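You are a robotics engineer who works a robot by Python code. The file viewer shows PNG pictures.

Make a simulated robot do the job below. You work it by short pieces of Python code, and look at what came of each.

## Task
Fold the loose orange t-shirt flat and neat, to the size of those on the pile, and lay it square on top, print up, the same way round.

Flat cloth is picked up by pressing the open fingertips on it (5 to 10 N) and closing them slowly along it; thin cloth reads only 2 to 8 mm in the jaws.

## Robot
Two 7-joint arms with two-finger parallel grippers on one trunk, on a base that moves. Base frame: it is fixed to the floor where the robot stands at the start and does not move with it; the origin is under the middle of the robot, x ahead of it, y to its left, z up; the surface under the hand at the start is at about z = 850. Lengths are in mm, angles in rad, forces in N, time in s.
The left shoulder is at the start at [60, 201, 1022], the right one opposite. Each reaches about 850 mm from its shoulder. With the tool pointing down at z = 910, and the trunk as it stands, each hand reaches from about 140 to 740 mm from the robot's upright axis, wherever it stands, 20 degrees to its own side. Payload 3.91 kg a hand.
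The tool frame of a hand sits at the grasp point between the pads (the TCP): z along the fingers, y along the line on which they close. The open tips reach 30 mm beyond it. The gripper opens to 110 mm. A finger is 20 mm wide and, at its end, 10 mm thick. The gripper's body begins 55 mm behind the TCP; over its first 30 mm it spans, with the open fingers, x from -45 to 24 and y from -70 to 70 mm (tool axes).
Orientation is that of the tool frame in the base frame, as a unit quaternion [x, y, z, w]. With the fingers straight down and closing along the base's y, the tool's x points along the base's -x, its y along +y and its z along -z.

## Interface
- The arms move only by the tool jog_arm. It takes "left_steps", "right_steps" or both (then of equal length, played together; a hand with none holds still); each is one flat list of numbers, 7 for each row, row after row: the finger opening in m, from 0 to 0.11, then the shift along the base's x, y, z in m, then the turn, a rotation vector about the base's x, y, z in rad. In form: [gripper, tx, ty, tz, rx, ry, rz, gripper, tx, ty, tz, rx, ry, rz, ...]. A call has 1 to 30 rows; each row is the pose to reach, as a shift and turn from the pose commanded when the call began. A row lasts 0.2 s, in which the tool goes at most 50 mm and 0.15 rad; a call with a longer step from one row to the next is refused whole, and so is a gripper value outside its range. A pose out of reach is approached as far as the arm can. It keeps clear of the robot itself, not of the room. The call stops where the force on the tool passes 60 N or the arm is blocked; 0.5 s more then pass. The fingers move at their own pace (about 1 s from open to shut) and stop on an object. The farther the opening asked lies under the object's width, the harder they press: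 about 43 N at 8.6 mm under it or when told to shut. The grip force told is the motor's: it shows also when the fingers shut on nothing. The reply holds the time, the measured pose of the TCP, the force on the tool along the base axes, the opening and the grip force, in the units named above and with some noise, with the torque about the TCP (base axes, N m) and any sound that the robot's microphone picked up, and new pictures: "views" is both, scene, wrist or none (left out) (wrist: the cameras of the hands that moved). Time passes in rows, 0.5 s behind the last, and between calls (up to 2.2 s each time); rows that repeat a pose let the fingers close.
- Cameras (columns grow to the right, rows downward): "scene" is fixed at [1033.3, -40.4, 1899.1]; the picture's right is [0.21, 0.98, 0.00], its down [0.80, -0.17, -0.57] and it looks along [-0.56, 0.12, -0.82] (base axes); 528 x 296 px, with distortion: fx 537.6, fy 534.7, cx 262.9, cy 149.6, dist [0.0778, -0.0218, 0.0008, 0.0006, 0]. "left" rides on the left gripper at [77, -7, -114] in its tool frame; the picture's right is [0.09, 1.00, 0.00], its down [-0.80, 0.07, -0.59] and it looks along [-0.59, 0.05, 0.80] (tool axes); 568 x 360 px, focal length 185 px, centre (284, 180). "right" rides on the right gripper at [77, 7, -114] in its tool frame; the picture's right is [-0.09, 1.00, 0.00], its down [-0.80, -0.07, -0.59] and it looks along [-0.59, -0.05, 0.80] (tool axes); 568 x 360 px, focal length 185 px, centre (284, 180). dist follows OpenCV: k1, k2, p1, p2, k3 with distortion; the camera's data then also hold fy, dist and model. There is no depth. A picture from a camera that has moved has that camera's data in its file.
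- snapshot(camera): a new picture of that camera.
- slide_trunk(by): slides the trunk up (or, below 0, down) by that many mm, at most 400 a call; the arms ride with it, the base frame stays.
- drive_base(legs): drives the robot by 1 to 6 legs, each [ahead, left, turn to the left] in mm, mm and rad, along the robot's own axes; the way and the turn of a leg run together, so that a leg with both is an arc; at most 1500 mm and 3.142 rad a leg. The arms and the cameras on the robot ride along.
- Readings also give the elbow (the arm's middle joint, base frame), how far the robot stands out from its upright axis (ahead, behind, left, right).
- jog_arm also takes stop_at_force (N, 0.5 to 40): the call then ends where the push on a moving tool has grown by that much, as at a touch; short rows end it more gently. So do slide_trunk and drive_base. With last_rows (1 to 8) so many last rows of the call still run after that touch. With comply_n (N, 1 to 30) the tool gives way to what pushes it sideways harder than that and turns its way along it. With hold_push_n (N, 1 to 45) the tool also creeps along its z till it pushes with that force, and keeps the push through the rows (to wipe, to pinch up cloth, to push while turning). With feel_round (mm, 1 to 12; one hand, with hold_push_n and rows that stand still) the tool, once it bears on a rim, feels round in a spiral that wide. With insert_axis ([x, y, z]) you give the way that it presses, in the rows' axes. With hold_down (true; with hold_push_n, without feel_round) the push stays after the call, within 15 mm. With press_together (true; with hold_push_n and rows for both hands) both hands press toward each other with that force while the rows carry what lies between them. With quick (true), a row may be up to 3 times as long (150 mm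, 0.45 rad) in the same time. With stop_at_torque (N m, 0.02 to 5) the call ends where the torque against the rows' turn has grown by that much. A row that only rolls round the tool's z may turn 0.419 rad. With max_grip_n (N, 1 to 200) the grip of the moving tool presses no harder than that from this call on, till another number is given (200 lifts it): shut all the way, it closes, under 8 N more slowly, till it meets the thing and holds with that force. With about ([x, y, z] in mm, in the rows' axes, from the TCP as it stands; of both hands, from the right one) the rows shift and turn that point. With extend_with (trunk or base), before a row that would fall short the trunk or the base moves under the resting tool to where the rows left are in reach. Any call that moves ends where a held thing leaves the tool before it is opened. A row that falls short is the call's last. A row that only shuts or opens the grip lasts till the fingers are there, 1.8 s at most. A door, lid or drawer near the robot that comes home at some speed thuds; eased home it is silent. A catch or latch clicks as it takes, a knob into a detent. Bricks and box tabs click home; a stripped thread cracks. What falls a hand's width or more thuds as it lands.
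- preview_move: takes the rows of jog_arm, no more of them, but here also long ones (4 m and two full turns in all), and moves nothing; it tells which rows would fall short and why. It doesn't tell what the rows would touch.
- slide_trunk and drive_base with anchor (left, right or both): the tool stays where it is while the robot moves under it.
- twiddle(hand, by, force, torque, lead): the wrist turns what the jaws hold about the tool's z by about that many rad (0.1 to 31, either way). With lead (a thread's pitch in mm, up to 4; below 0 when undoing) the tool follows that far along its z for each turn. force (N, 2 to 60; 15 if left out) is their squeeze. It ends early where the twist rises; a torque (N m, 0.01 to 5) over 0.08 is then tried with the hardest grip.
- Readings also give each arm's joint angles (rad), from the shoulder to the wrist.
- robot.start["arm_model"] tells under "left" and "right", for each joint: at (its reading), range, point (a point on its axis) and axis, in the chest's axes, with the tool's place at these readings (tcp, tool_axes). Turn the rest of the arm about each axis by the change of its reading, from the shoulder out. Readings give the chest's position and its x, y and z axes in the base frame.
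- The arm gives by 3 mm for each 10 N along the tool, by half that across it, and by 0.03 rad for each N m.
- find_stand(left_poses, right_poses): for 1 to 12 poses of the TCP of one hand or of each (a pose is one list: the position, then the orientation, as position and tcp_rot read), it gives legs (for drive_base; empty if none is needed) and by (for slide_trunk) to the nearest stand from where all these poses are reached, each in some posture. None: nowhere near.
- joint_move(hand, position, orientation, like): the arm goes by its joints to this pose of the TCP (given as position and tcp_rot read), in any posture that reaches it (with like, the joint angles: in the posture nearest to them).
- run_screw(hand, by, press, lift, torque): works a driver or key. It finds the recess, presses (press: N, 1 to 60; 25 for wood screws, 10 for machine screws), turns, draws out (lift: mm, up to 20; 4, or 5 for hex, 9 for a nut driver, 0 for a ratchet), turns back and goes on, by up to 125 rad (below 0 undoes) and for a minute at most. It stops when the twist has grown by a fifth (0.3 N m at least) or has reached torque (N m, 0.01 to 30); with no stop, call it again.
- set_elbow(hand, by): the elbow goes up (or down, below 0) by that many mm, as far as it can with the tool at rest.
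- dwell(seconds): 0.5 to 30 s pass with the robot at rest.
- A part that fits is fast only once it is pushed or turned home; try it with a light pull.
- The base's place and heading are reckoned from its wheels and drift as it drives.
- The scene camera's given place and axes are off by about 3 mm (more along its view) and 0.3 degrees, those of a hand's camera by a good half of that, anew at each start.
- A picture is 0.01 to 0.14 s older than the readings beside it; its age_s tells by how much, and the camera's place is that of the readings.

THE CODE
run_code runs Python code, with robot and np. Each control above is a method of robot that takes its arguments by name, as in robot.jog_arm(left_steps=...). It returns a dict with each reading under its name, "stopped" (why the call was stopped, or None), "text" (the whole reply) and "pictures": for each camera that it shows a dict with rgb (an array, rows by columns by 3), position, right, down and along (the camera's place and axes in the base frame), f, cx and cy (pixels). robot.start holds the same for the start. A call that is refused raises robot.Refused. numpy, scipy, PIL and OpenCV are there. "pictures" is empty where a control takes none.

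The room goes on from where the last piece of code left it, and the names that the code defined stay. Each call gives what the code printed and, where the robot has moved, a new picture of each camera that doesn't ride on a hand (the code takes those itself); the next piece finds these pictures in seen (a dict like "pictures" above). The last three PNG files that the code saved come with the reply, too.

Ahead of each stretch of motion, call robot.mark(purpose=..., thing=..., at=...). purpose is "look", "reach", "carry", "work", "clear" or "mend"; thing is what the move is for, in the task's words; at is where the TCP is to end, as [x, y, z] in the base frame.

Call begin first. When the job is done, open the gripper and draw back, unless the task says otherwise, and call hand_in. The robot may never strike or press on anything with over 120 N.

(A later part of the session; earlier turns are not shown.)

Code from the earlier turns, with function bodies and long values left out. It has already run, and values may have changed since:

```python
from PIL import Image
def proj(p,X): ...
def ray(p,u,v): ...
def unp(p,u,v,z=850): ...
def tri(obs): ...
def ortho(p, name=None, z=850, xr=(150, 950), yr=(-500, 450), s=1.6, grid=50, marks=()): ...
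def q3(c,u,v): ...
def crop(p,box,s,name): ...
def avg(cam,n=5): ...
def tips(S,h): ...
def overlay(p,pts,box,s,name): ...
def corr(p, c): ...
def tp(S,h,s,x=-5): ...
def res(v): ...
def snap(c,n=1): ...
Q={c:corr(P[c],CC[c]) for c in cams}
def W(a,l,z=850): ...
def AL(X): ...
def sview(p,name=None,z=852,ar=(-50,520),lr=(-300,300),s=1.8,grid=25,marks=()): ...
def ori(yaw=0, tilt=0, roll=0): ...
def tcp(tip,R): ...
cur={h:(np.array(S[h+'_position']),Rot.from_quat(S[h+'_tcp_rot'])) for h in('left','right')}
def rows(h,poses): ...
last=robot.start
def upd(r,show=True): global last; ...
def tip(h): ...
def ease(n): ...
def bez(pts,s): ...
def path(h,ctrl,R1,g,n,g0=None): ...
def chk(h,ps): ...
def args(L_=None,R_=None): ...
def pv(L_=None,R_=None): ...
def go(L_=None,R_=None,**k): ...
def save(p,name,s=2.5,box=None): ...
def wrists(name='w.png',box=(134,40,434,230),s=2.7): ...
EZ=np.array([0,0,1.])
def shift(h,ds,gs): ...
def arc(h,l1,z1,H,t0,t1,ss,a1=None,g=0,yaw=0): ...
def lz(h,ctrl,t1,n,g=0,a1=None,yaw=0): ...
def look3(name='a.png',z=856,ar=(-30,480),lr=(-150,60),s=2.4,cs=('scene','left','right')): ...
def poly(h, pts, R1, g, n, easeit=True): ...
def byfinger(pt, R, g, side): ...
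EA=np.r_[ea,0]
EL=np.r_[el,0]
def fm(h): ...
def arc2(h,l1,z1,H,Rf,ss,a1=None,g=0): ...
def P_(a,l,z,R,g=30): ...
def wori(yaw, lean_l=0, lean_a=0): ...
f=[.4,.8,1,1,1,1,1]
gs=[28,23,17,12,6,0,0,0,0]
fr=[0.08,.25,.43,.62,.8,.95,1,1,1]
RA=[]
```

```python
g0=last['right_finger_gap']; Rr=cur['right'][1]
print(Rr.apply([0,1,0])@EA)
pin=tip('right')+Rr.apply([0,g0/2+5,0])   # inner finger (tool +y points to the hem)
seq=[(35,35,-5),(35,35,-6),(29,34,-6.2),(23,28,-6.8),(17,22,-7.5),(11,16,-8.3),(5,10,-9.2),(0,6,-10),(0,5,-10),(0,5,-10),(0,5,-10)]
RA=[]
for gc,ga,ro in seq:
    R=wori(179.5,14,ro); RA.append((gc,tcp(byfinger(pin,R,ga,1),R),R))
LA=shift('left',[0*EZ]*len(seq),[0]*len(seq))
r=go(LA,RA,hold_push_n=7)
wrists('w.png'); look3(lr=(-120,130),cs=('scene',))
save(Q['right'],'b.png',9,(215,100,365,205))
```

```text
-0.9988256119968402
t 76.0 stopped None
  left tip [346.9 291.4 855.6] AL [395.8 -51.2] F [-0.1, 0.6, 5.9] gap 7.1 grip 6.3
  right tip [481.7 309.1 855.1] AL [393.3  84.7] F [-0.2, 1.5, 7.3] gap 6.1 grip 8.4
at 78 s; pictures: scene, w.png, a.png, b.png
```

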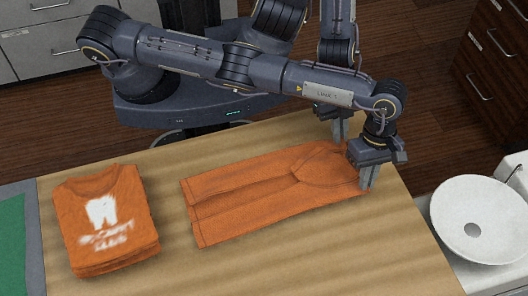

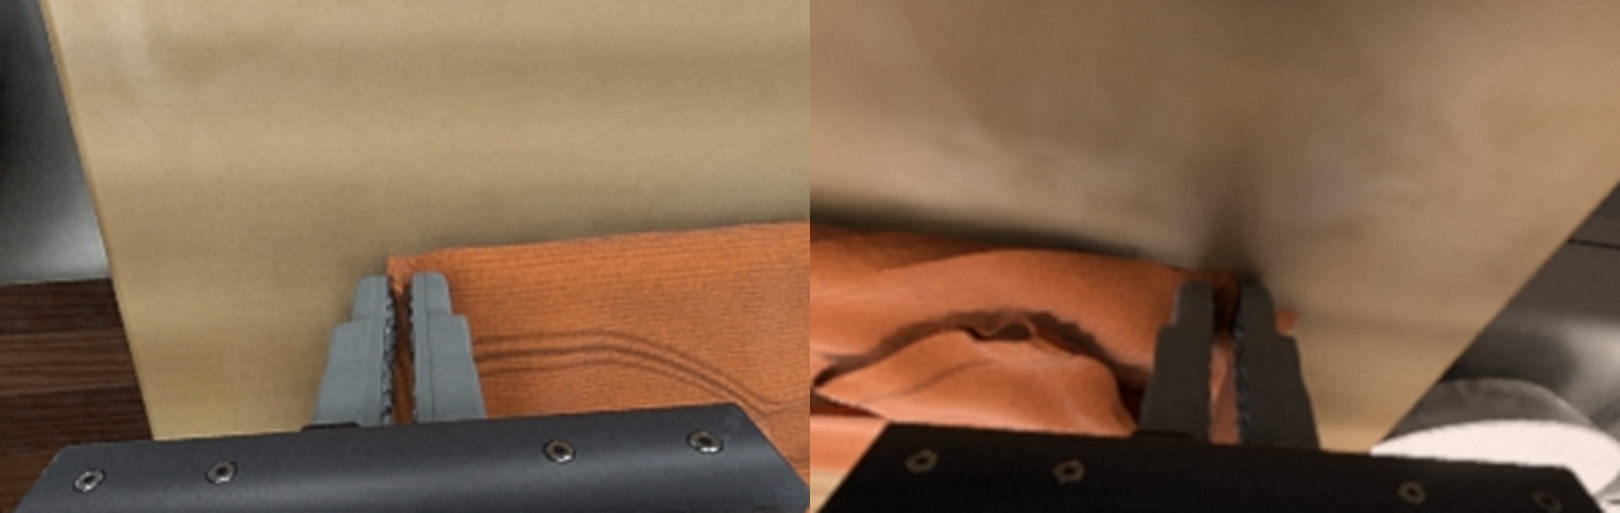

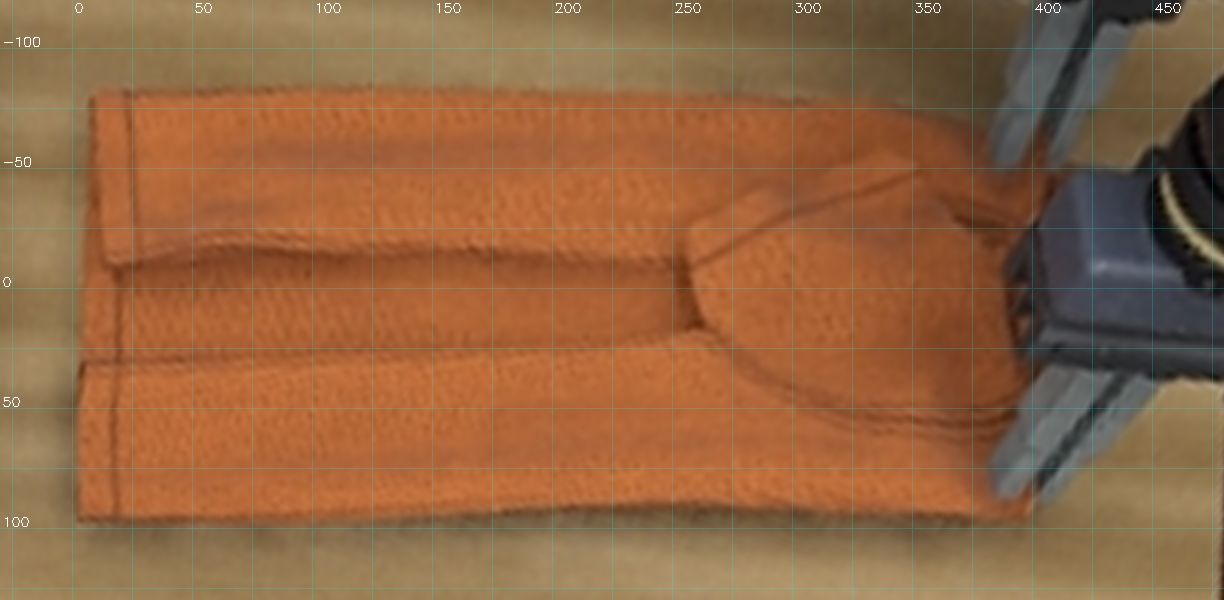

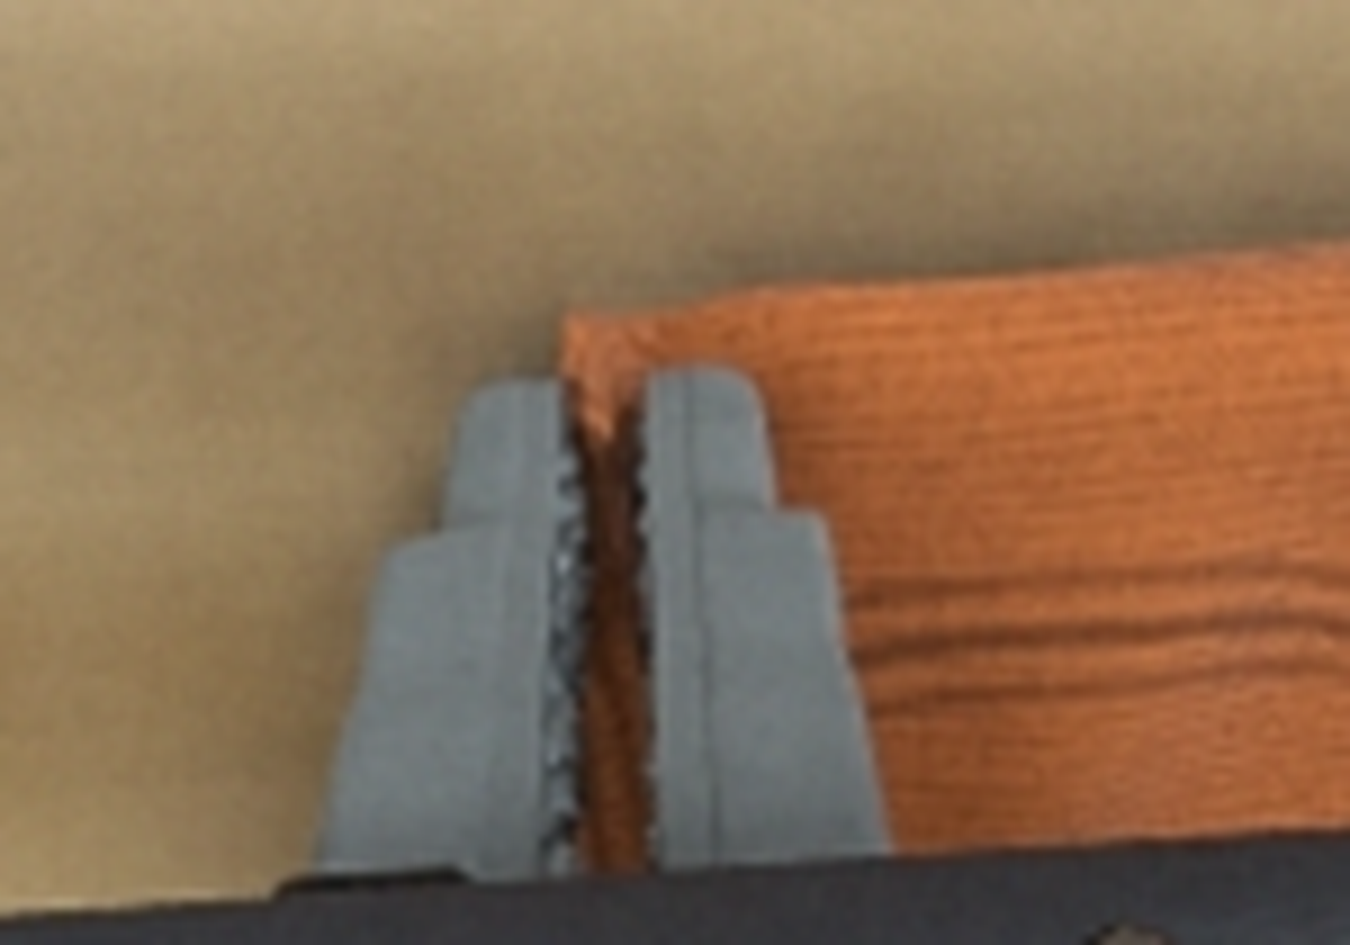

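```python
from scipy.interpolate import PchipInterpolator
def halffold(h,aend,lend,yaw,ll0,ll1,ro0,ro1,n=30,zend=880):
    t=tip(h); a0,l0=AL(t); am=(a0+aend)/2-8
    K=np.array([(a0,t[2]),(a0-22,t[2]+40),(a0-75,t[2]+104),(am+35,1014),(am,1024),(am-32,1008),(aend+60,zend+56),(aend,zend)])
    d=np.r_[0,np.cumsum(np.linalg.norm(np.diff(K,axis=0),axis=1))]; d/=d[-1]
    f=PchipInterpolator(d,K); out=[]
    for s in ease(n):
        s=min(s,1.); a,z=f(s); R=wori(yaw,ll0+(ll1-ll0)*s,ro0+(ro1-ro0)*s)
        out.append((0,tcp(W(a,l0+(lend-l0)*s,z),R),R))
    return out
for e in((20,14),(19,11),(18,9)):
    LA=halffold('left',68,-56,0,20,e[0],0,27); RA=halffold('right',61,80,179.5,14,e[1],-10,27)
    pv(LA,RA)
```

```text
[array([2.3001e+01, 2.2000e-02]), array([23.379,  0.031])] every row is in reach
[array([2.3001e+01, 2.2000e-02]), array([23.38 ,  0.031])] every row is in reach
[array([2.3002e+01, 2.2000e-02]), array([23.381,  0.031])] every row is in reach
at 78 s; pictures: scene
```

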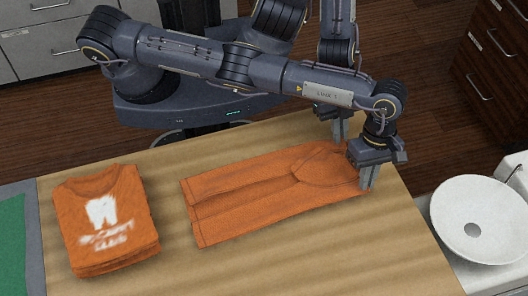

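```python
LA=halffold('left',68,-56,0,20,19,0,27); RA=halffold('right',61,80,179.5,14,11,-10,27)
robot.mark(purpose='work',thing='fold the t-shirt in half, collar end onto the hem',at=[float(x) for x in LA[-1][1]])
r=go(LA[:9],RA[:9])
wrists('w.png',box=(104,20,464,230),s=2.2); Q['scene']=snap('scene',3); save(Q['scene'],'c.png',5,(150,60,440,270))
```

```text
t 80.0 stopped None
  left tip [354.4 232.  940.9] AL [335.9 -52.6] F [0.9, -0.3, 0.3] gap 3.7 grip 42.9
  right tip [489.1 248.9 939.8] AL [332.6  83. ] F [0.1, -0.1, 0.0] gap 5.8 grip 7.2
at 80 s; pictures: scene, w.png, c.png
```

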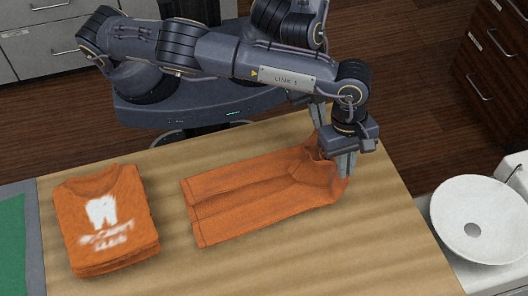

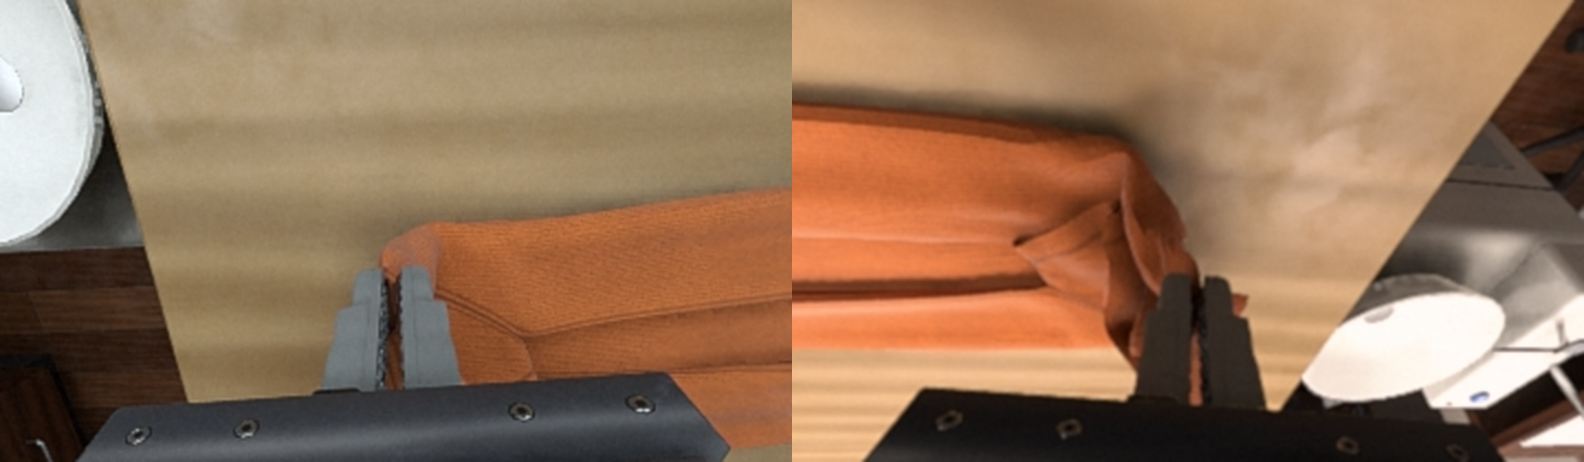

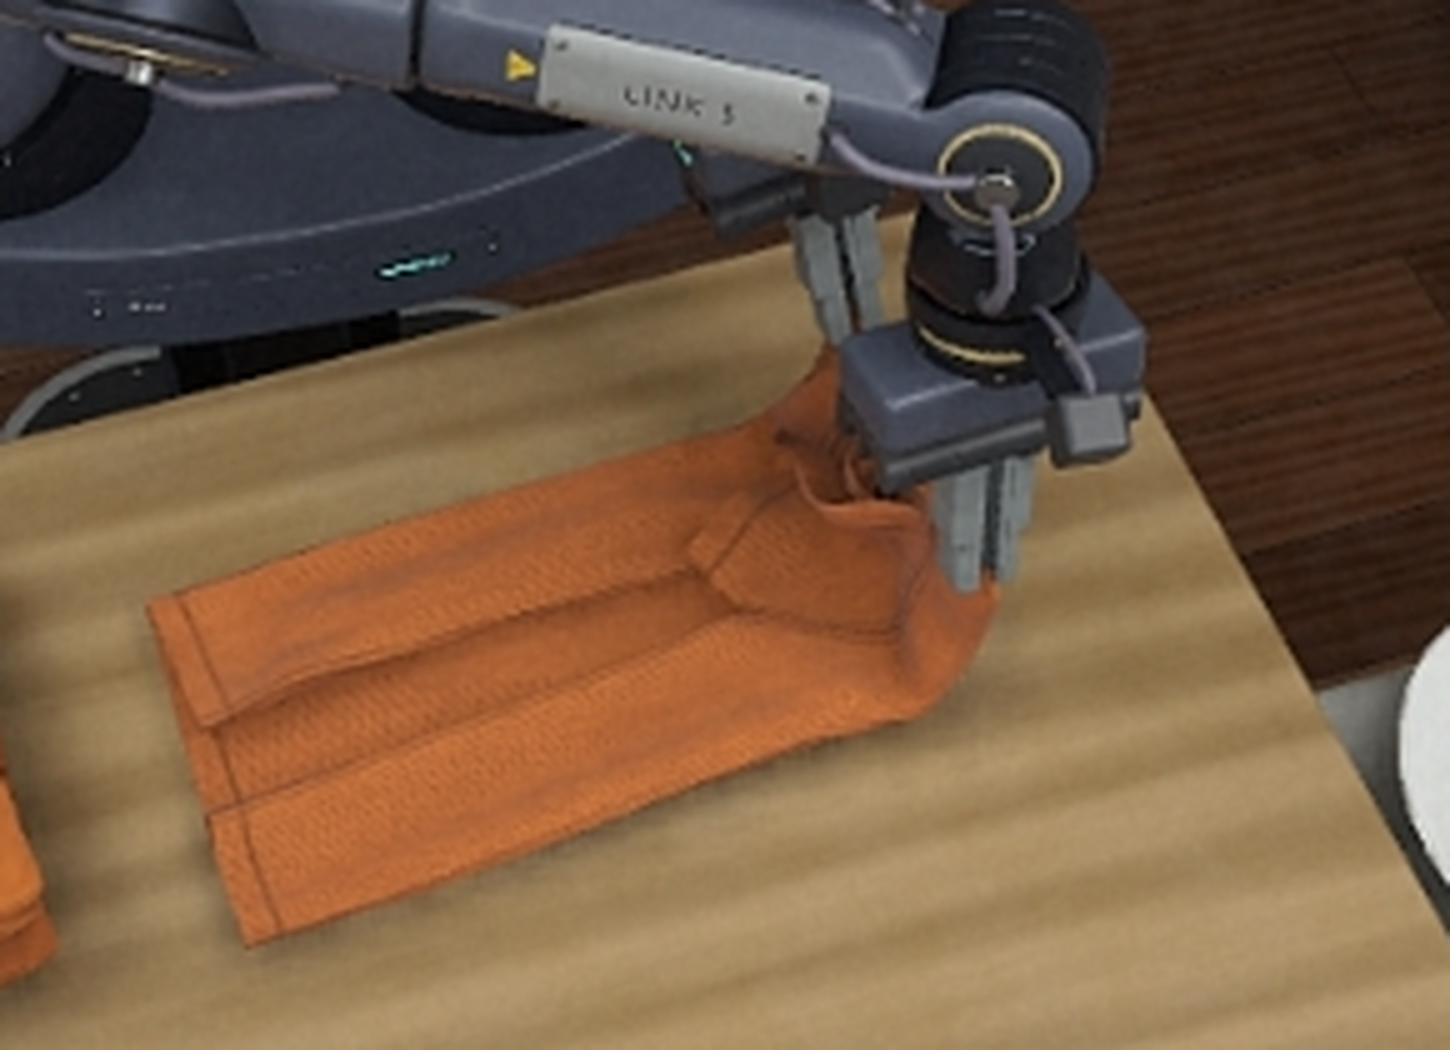

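```python
r=go(LA[9:19],RA[9:19])
wrists('w.png',box=(44,20,524,230),s=1.7); Q['scene']=snap('scene',3); save(Q['scene'],'c.png',5,(150,60,440,270))
```

```text
t 83.4 stopped None
  left tip [377.5  65.1 985.1] AL [167.5 -54.6] F [0.3, -0.4, -0.2] gap 3.7 grip 42.8
  right tip [513.6  80.9 984.7] AL [162.8  82.3] F [0.1, -0.3, 0.3] gap 5.8 grip 6.6
at 87 s; pictures: scene, w.png, c.png
```

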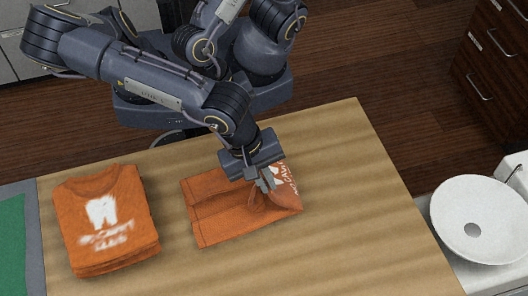

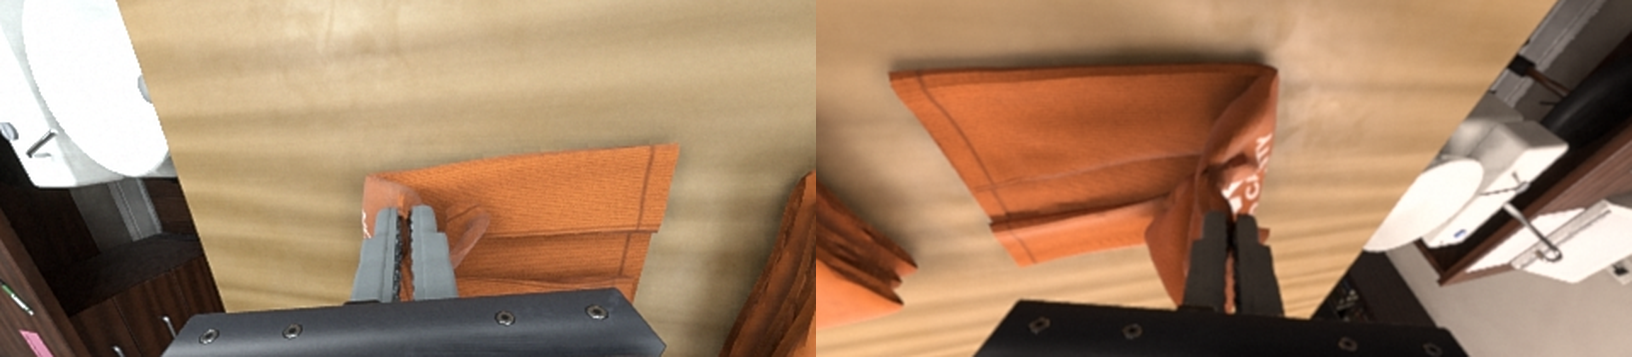

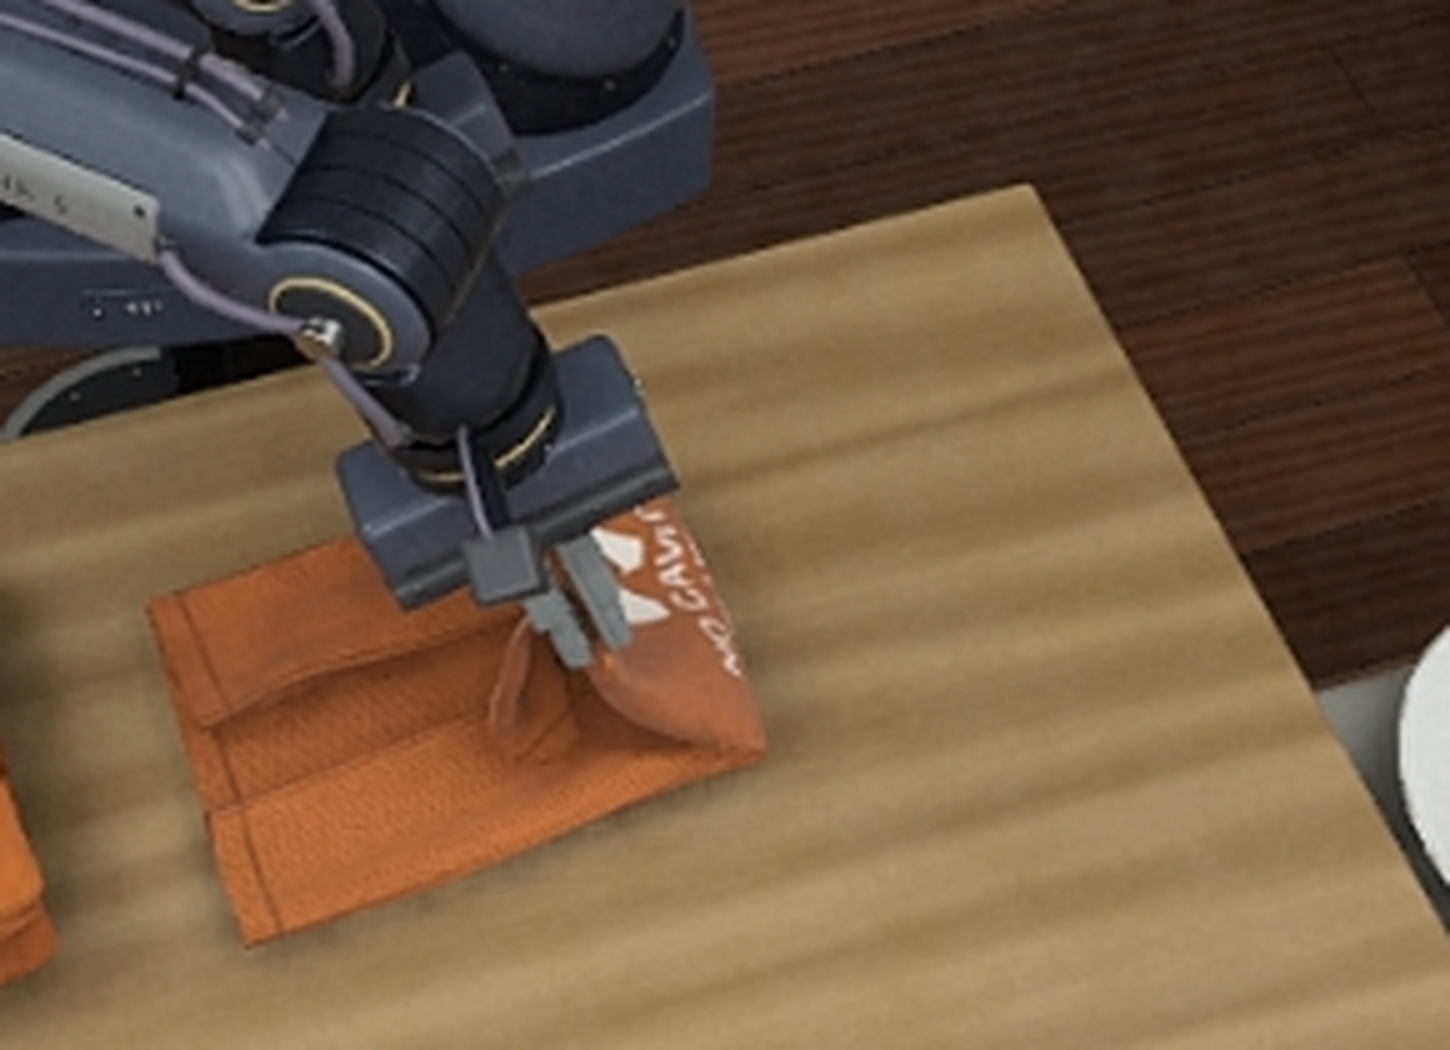

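```python
Q['right']=snap('right',6);Q['left']=snap('left',6);Q['scene']=snap('scene',6)
save(Q['right'],'a.png',8,(245,95,445,205)); save(Q['left'],'b.png',8,(170,45,340,215)); save(Q['scene'],'c.png',12,(205,145,320,245))
```

```text
at 98 s; pictures: a.png, b.png, c.png
```

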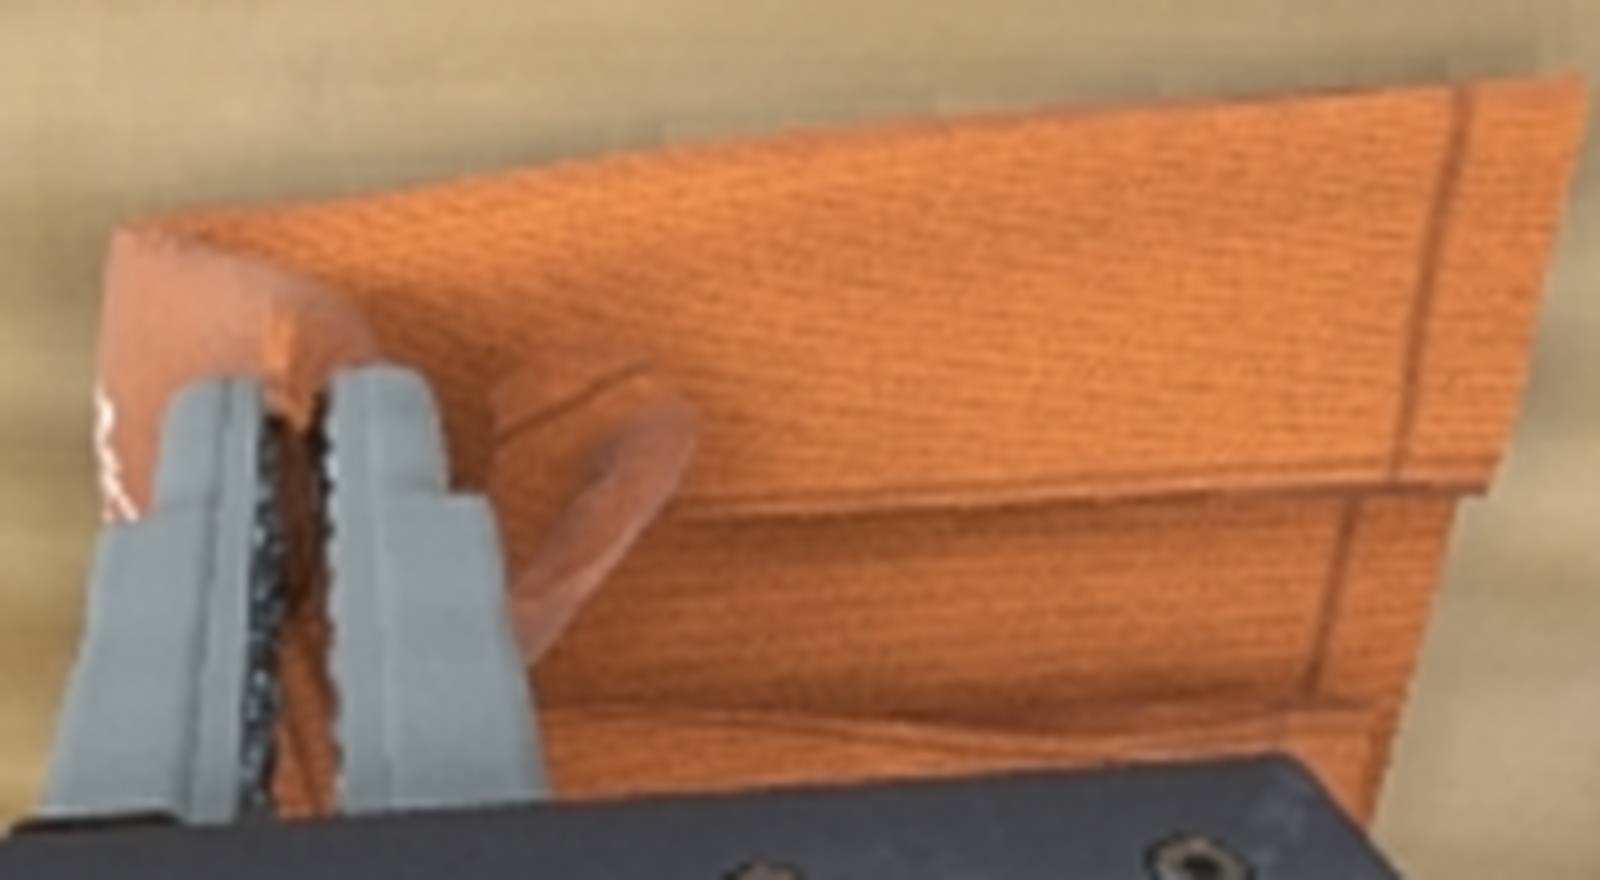

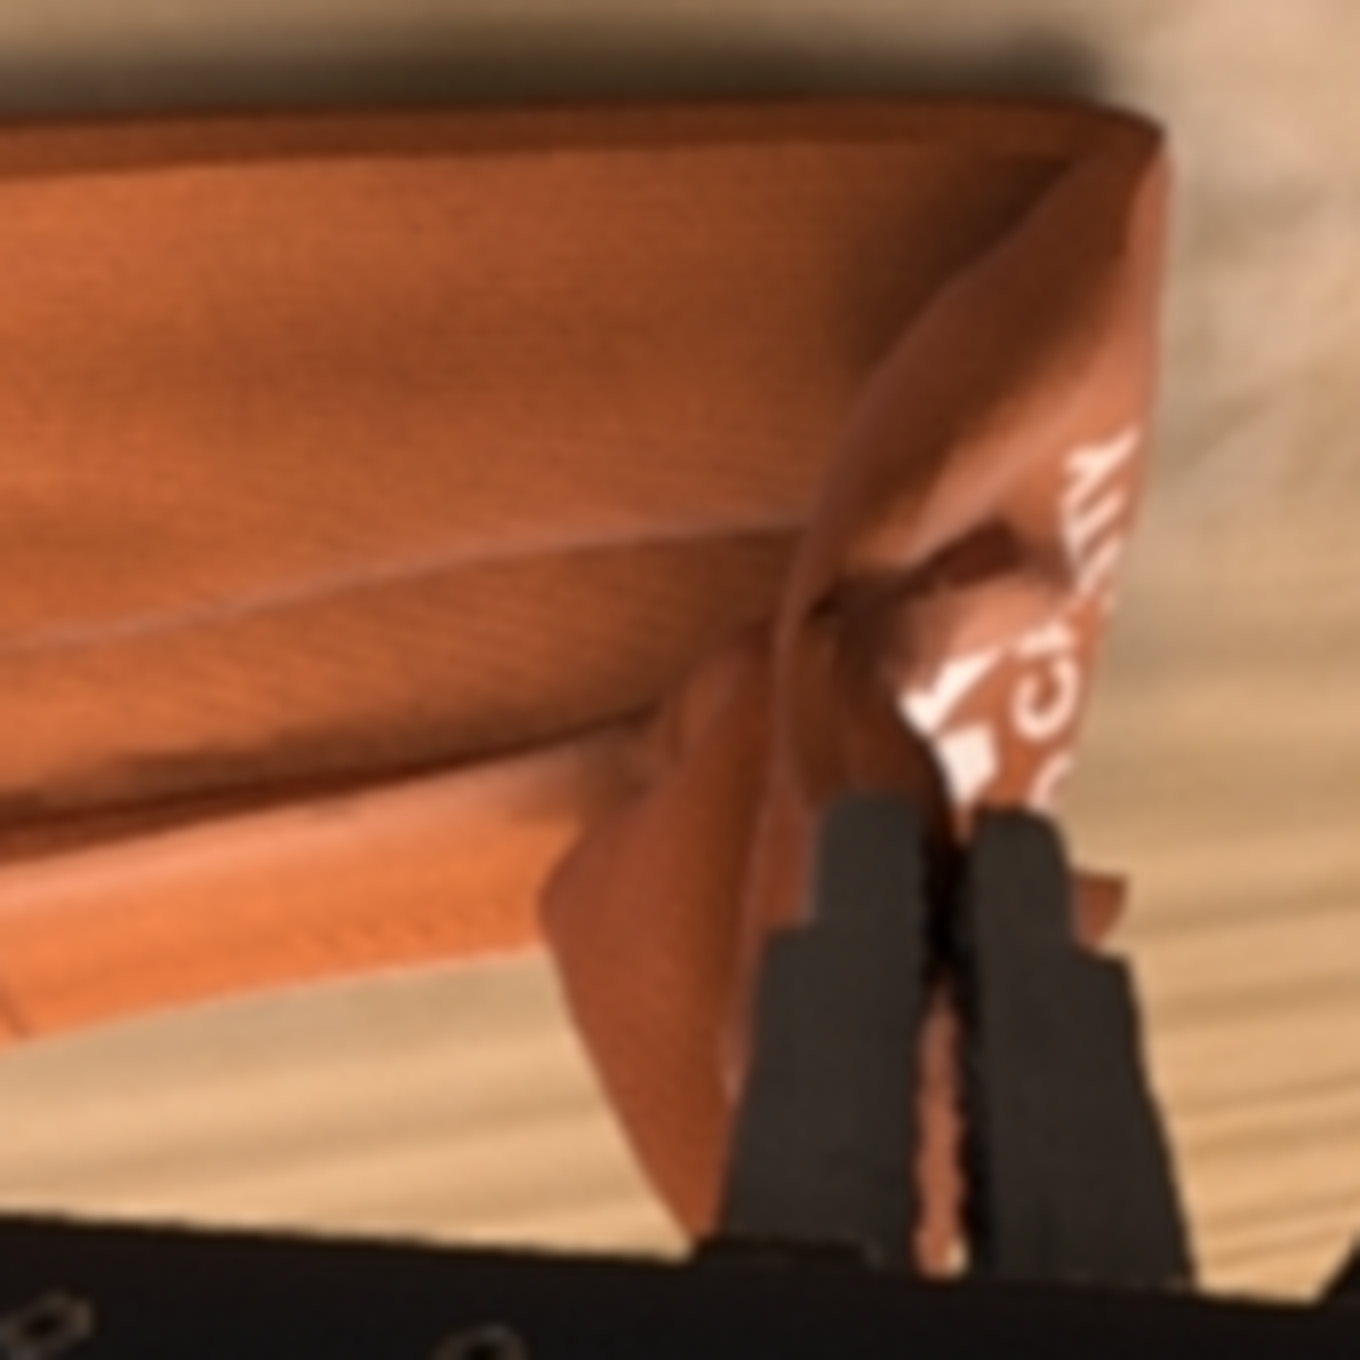

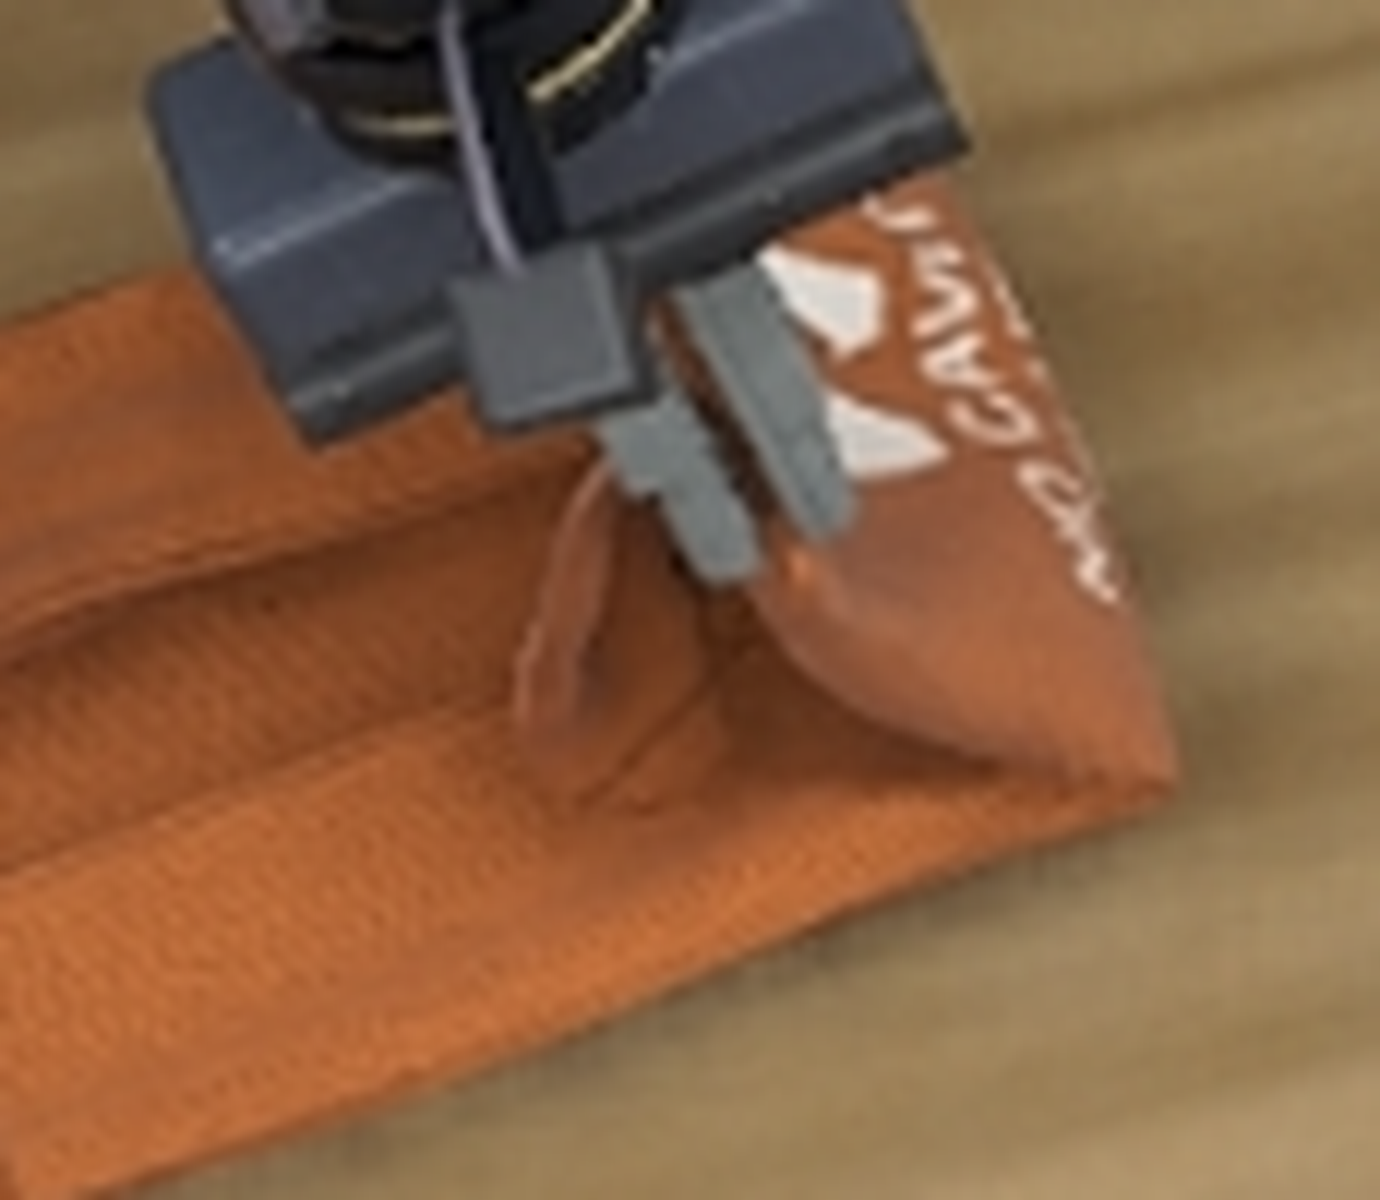

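```python
r=go(LA[19:],RA[19:])
wrists('w.png',box=(44,20,524,230),s=1.7); look3(lr=(-120,130),ar=(-60,280),s=3.5,cs=('scene',),z=862); save(Q['scene'],'c.png',8,(150,140,330,270))
```

```text
t 103.9 stopped None
  left tip [391.3 -32.8 880.6] AL [ 68.6 -55.5] F [0.1, -0.4, -0.4] gap 3.7 grip 43.0
  right tip [526.1 -20.4 881. ] AL [60.8 79.6] F [-0.1, 0.0, 0.1] gap 5.8 grip 7.0
at 104 s; pictures: scene, w.png, a.png, c.png
```

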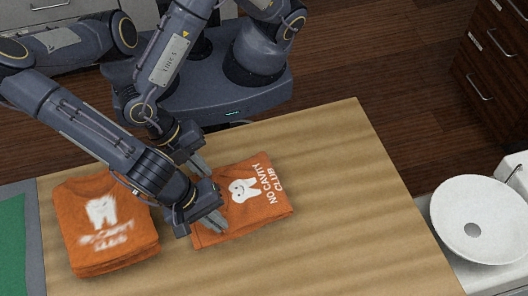

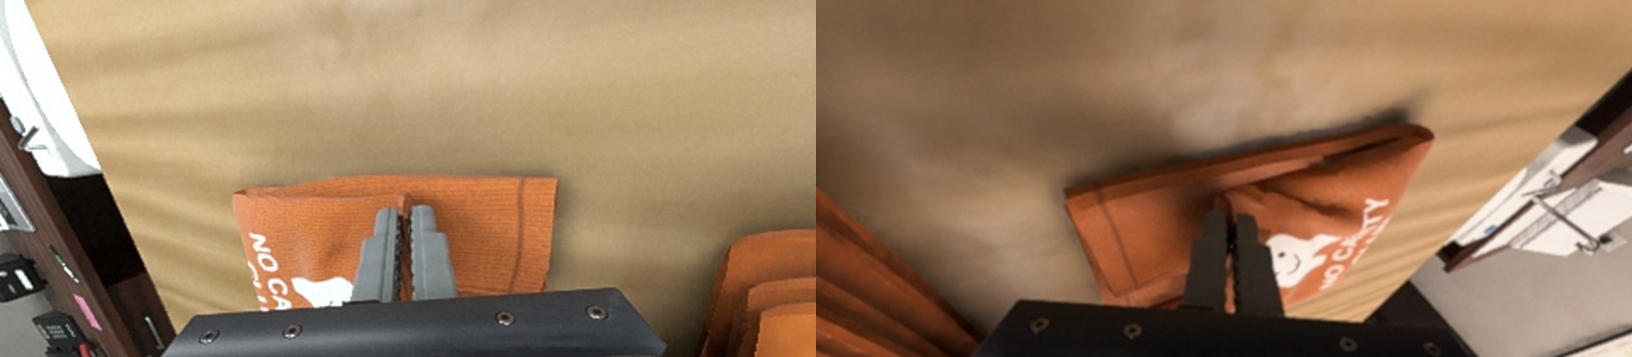

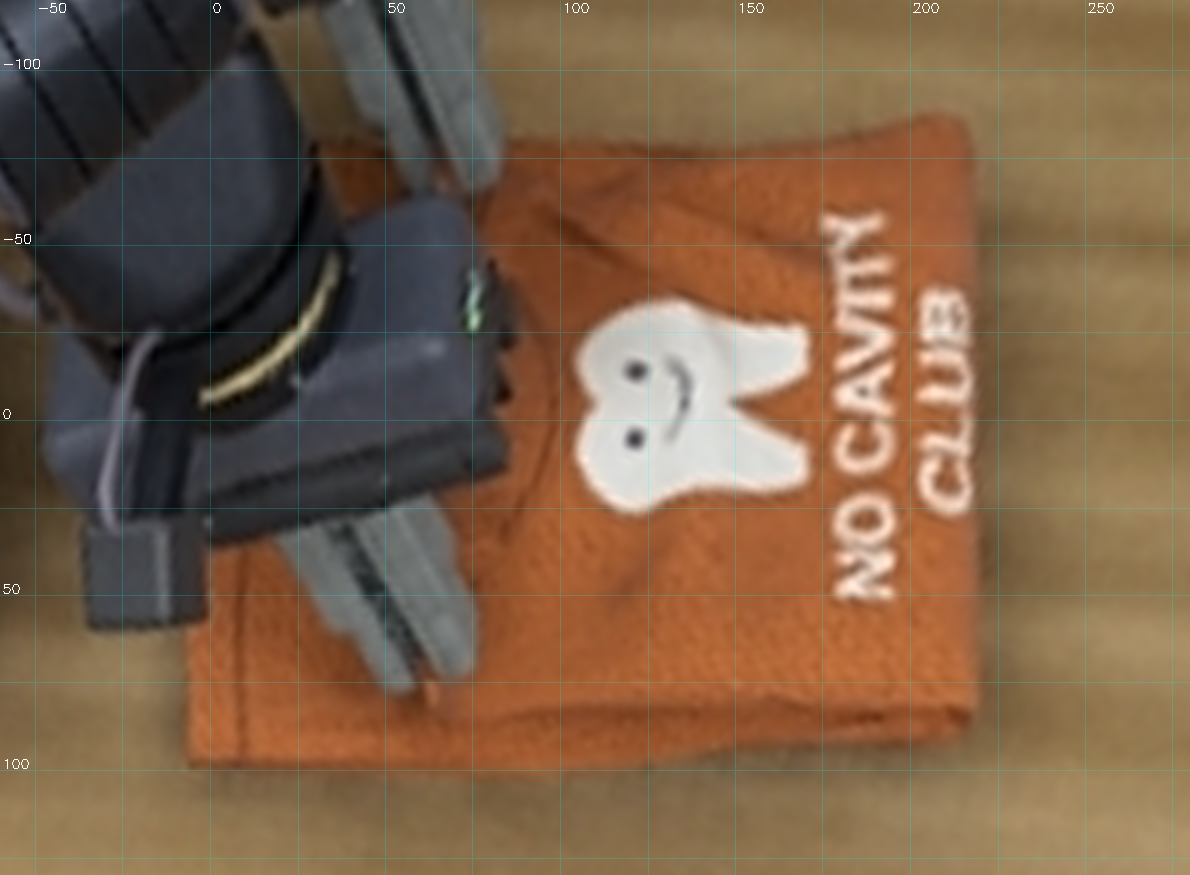

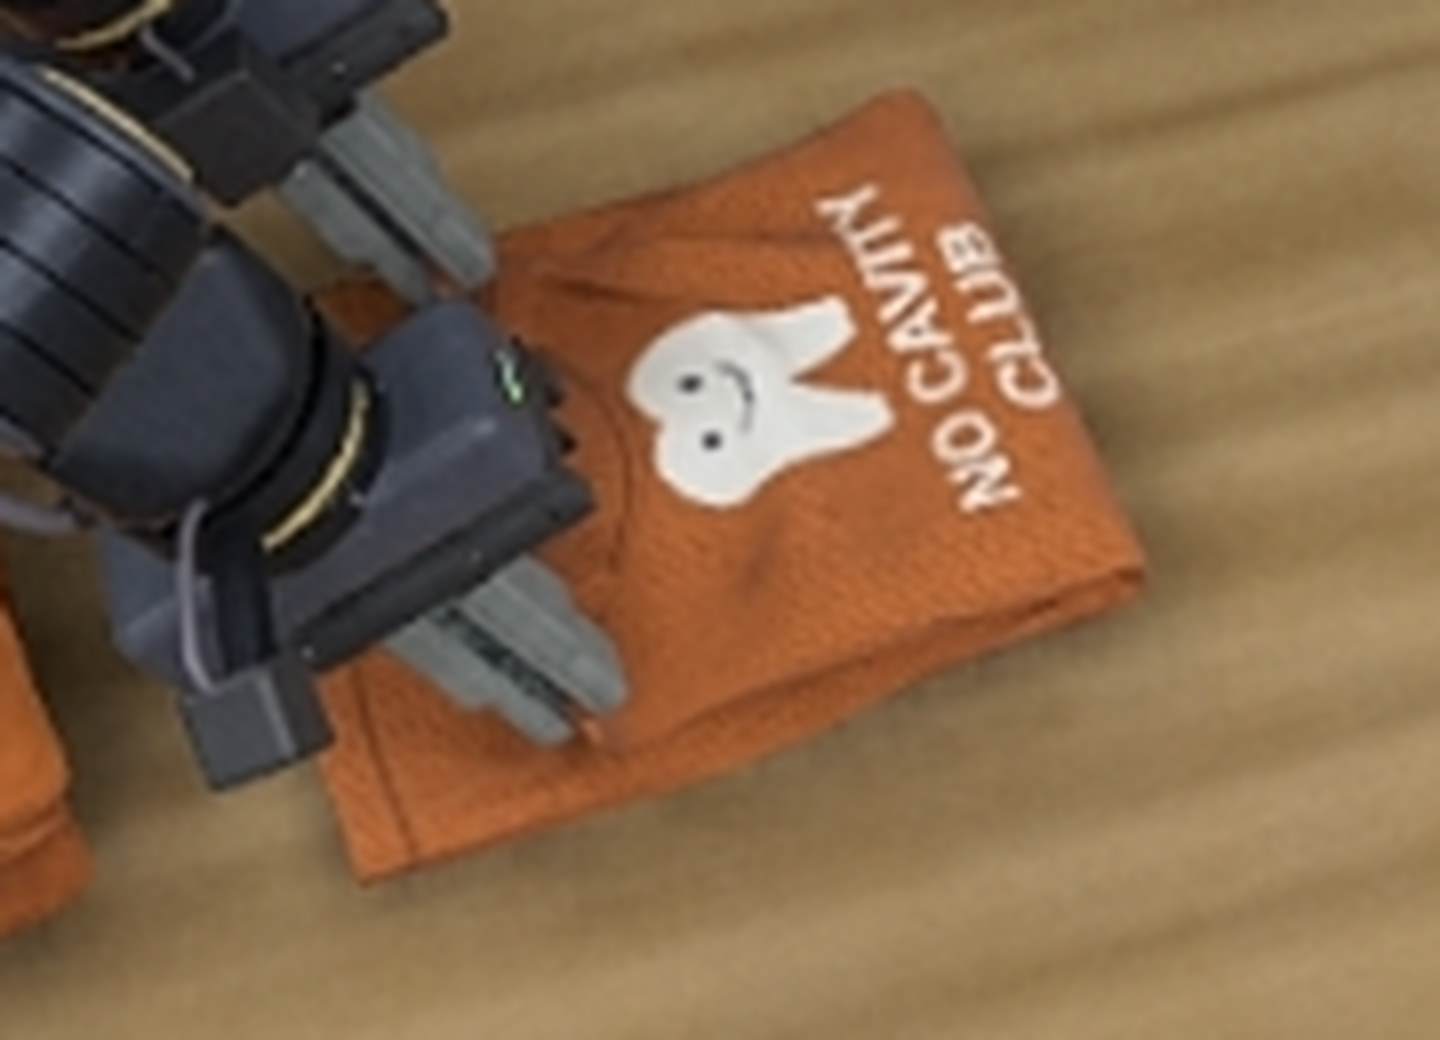

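```python
Q['right']=snap('right',5);Q['left']=snap('left',5);Q['scene']=snap('scene',5)
save(Q['right'],'a.png',6,(160,100,420,215)); save(Q['left'],'b.png',6,(170,70,430,215))
Image.fromarray(np.vstack([sview(Q[c],z=880,ar=(-30,250),lr=(-100,110),s=3.2) for c in('scene','left','right')])).save('c.png')
```

```text
at 104 s; pictures: a.png, b.png
```

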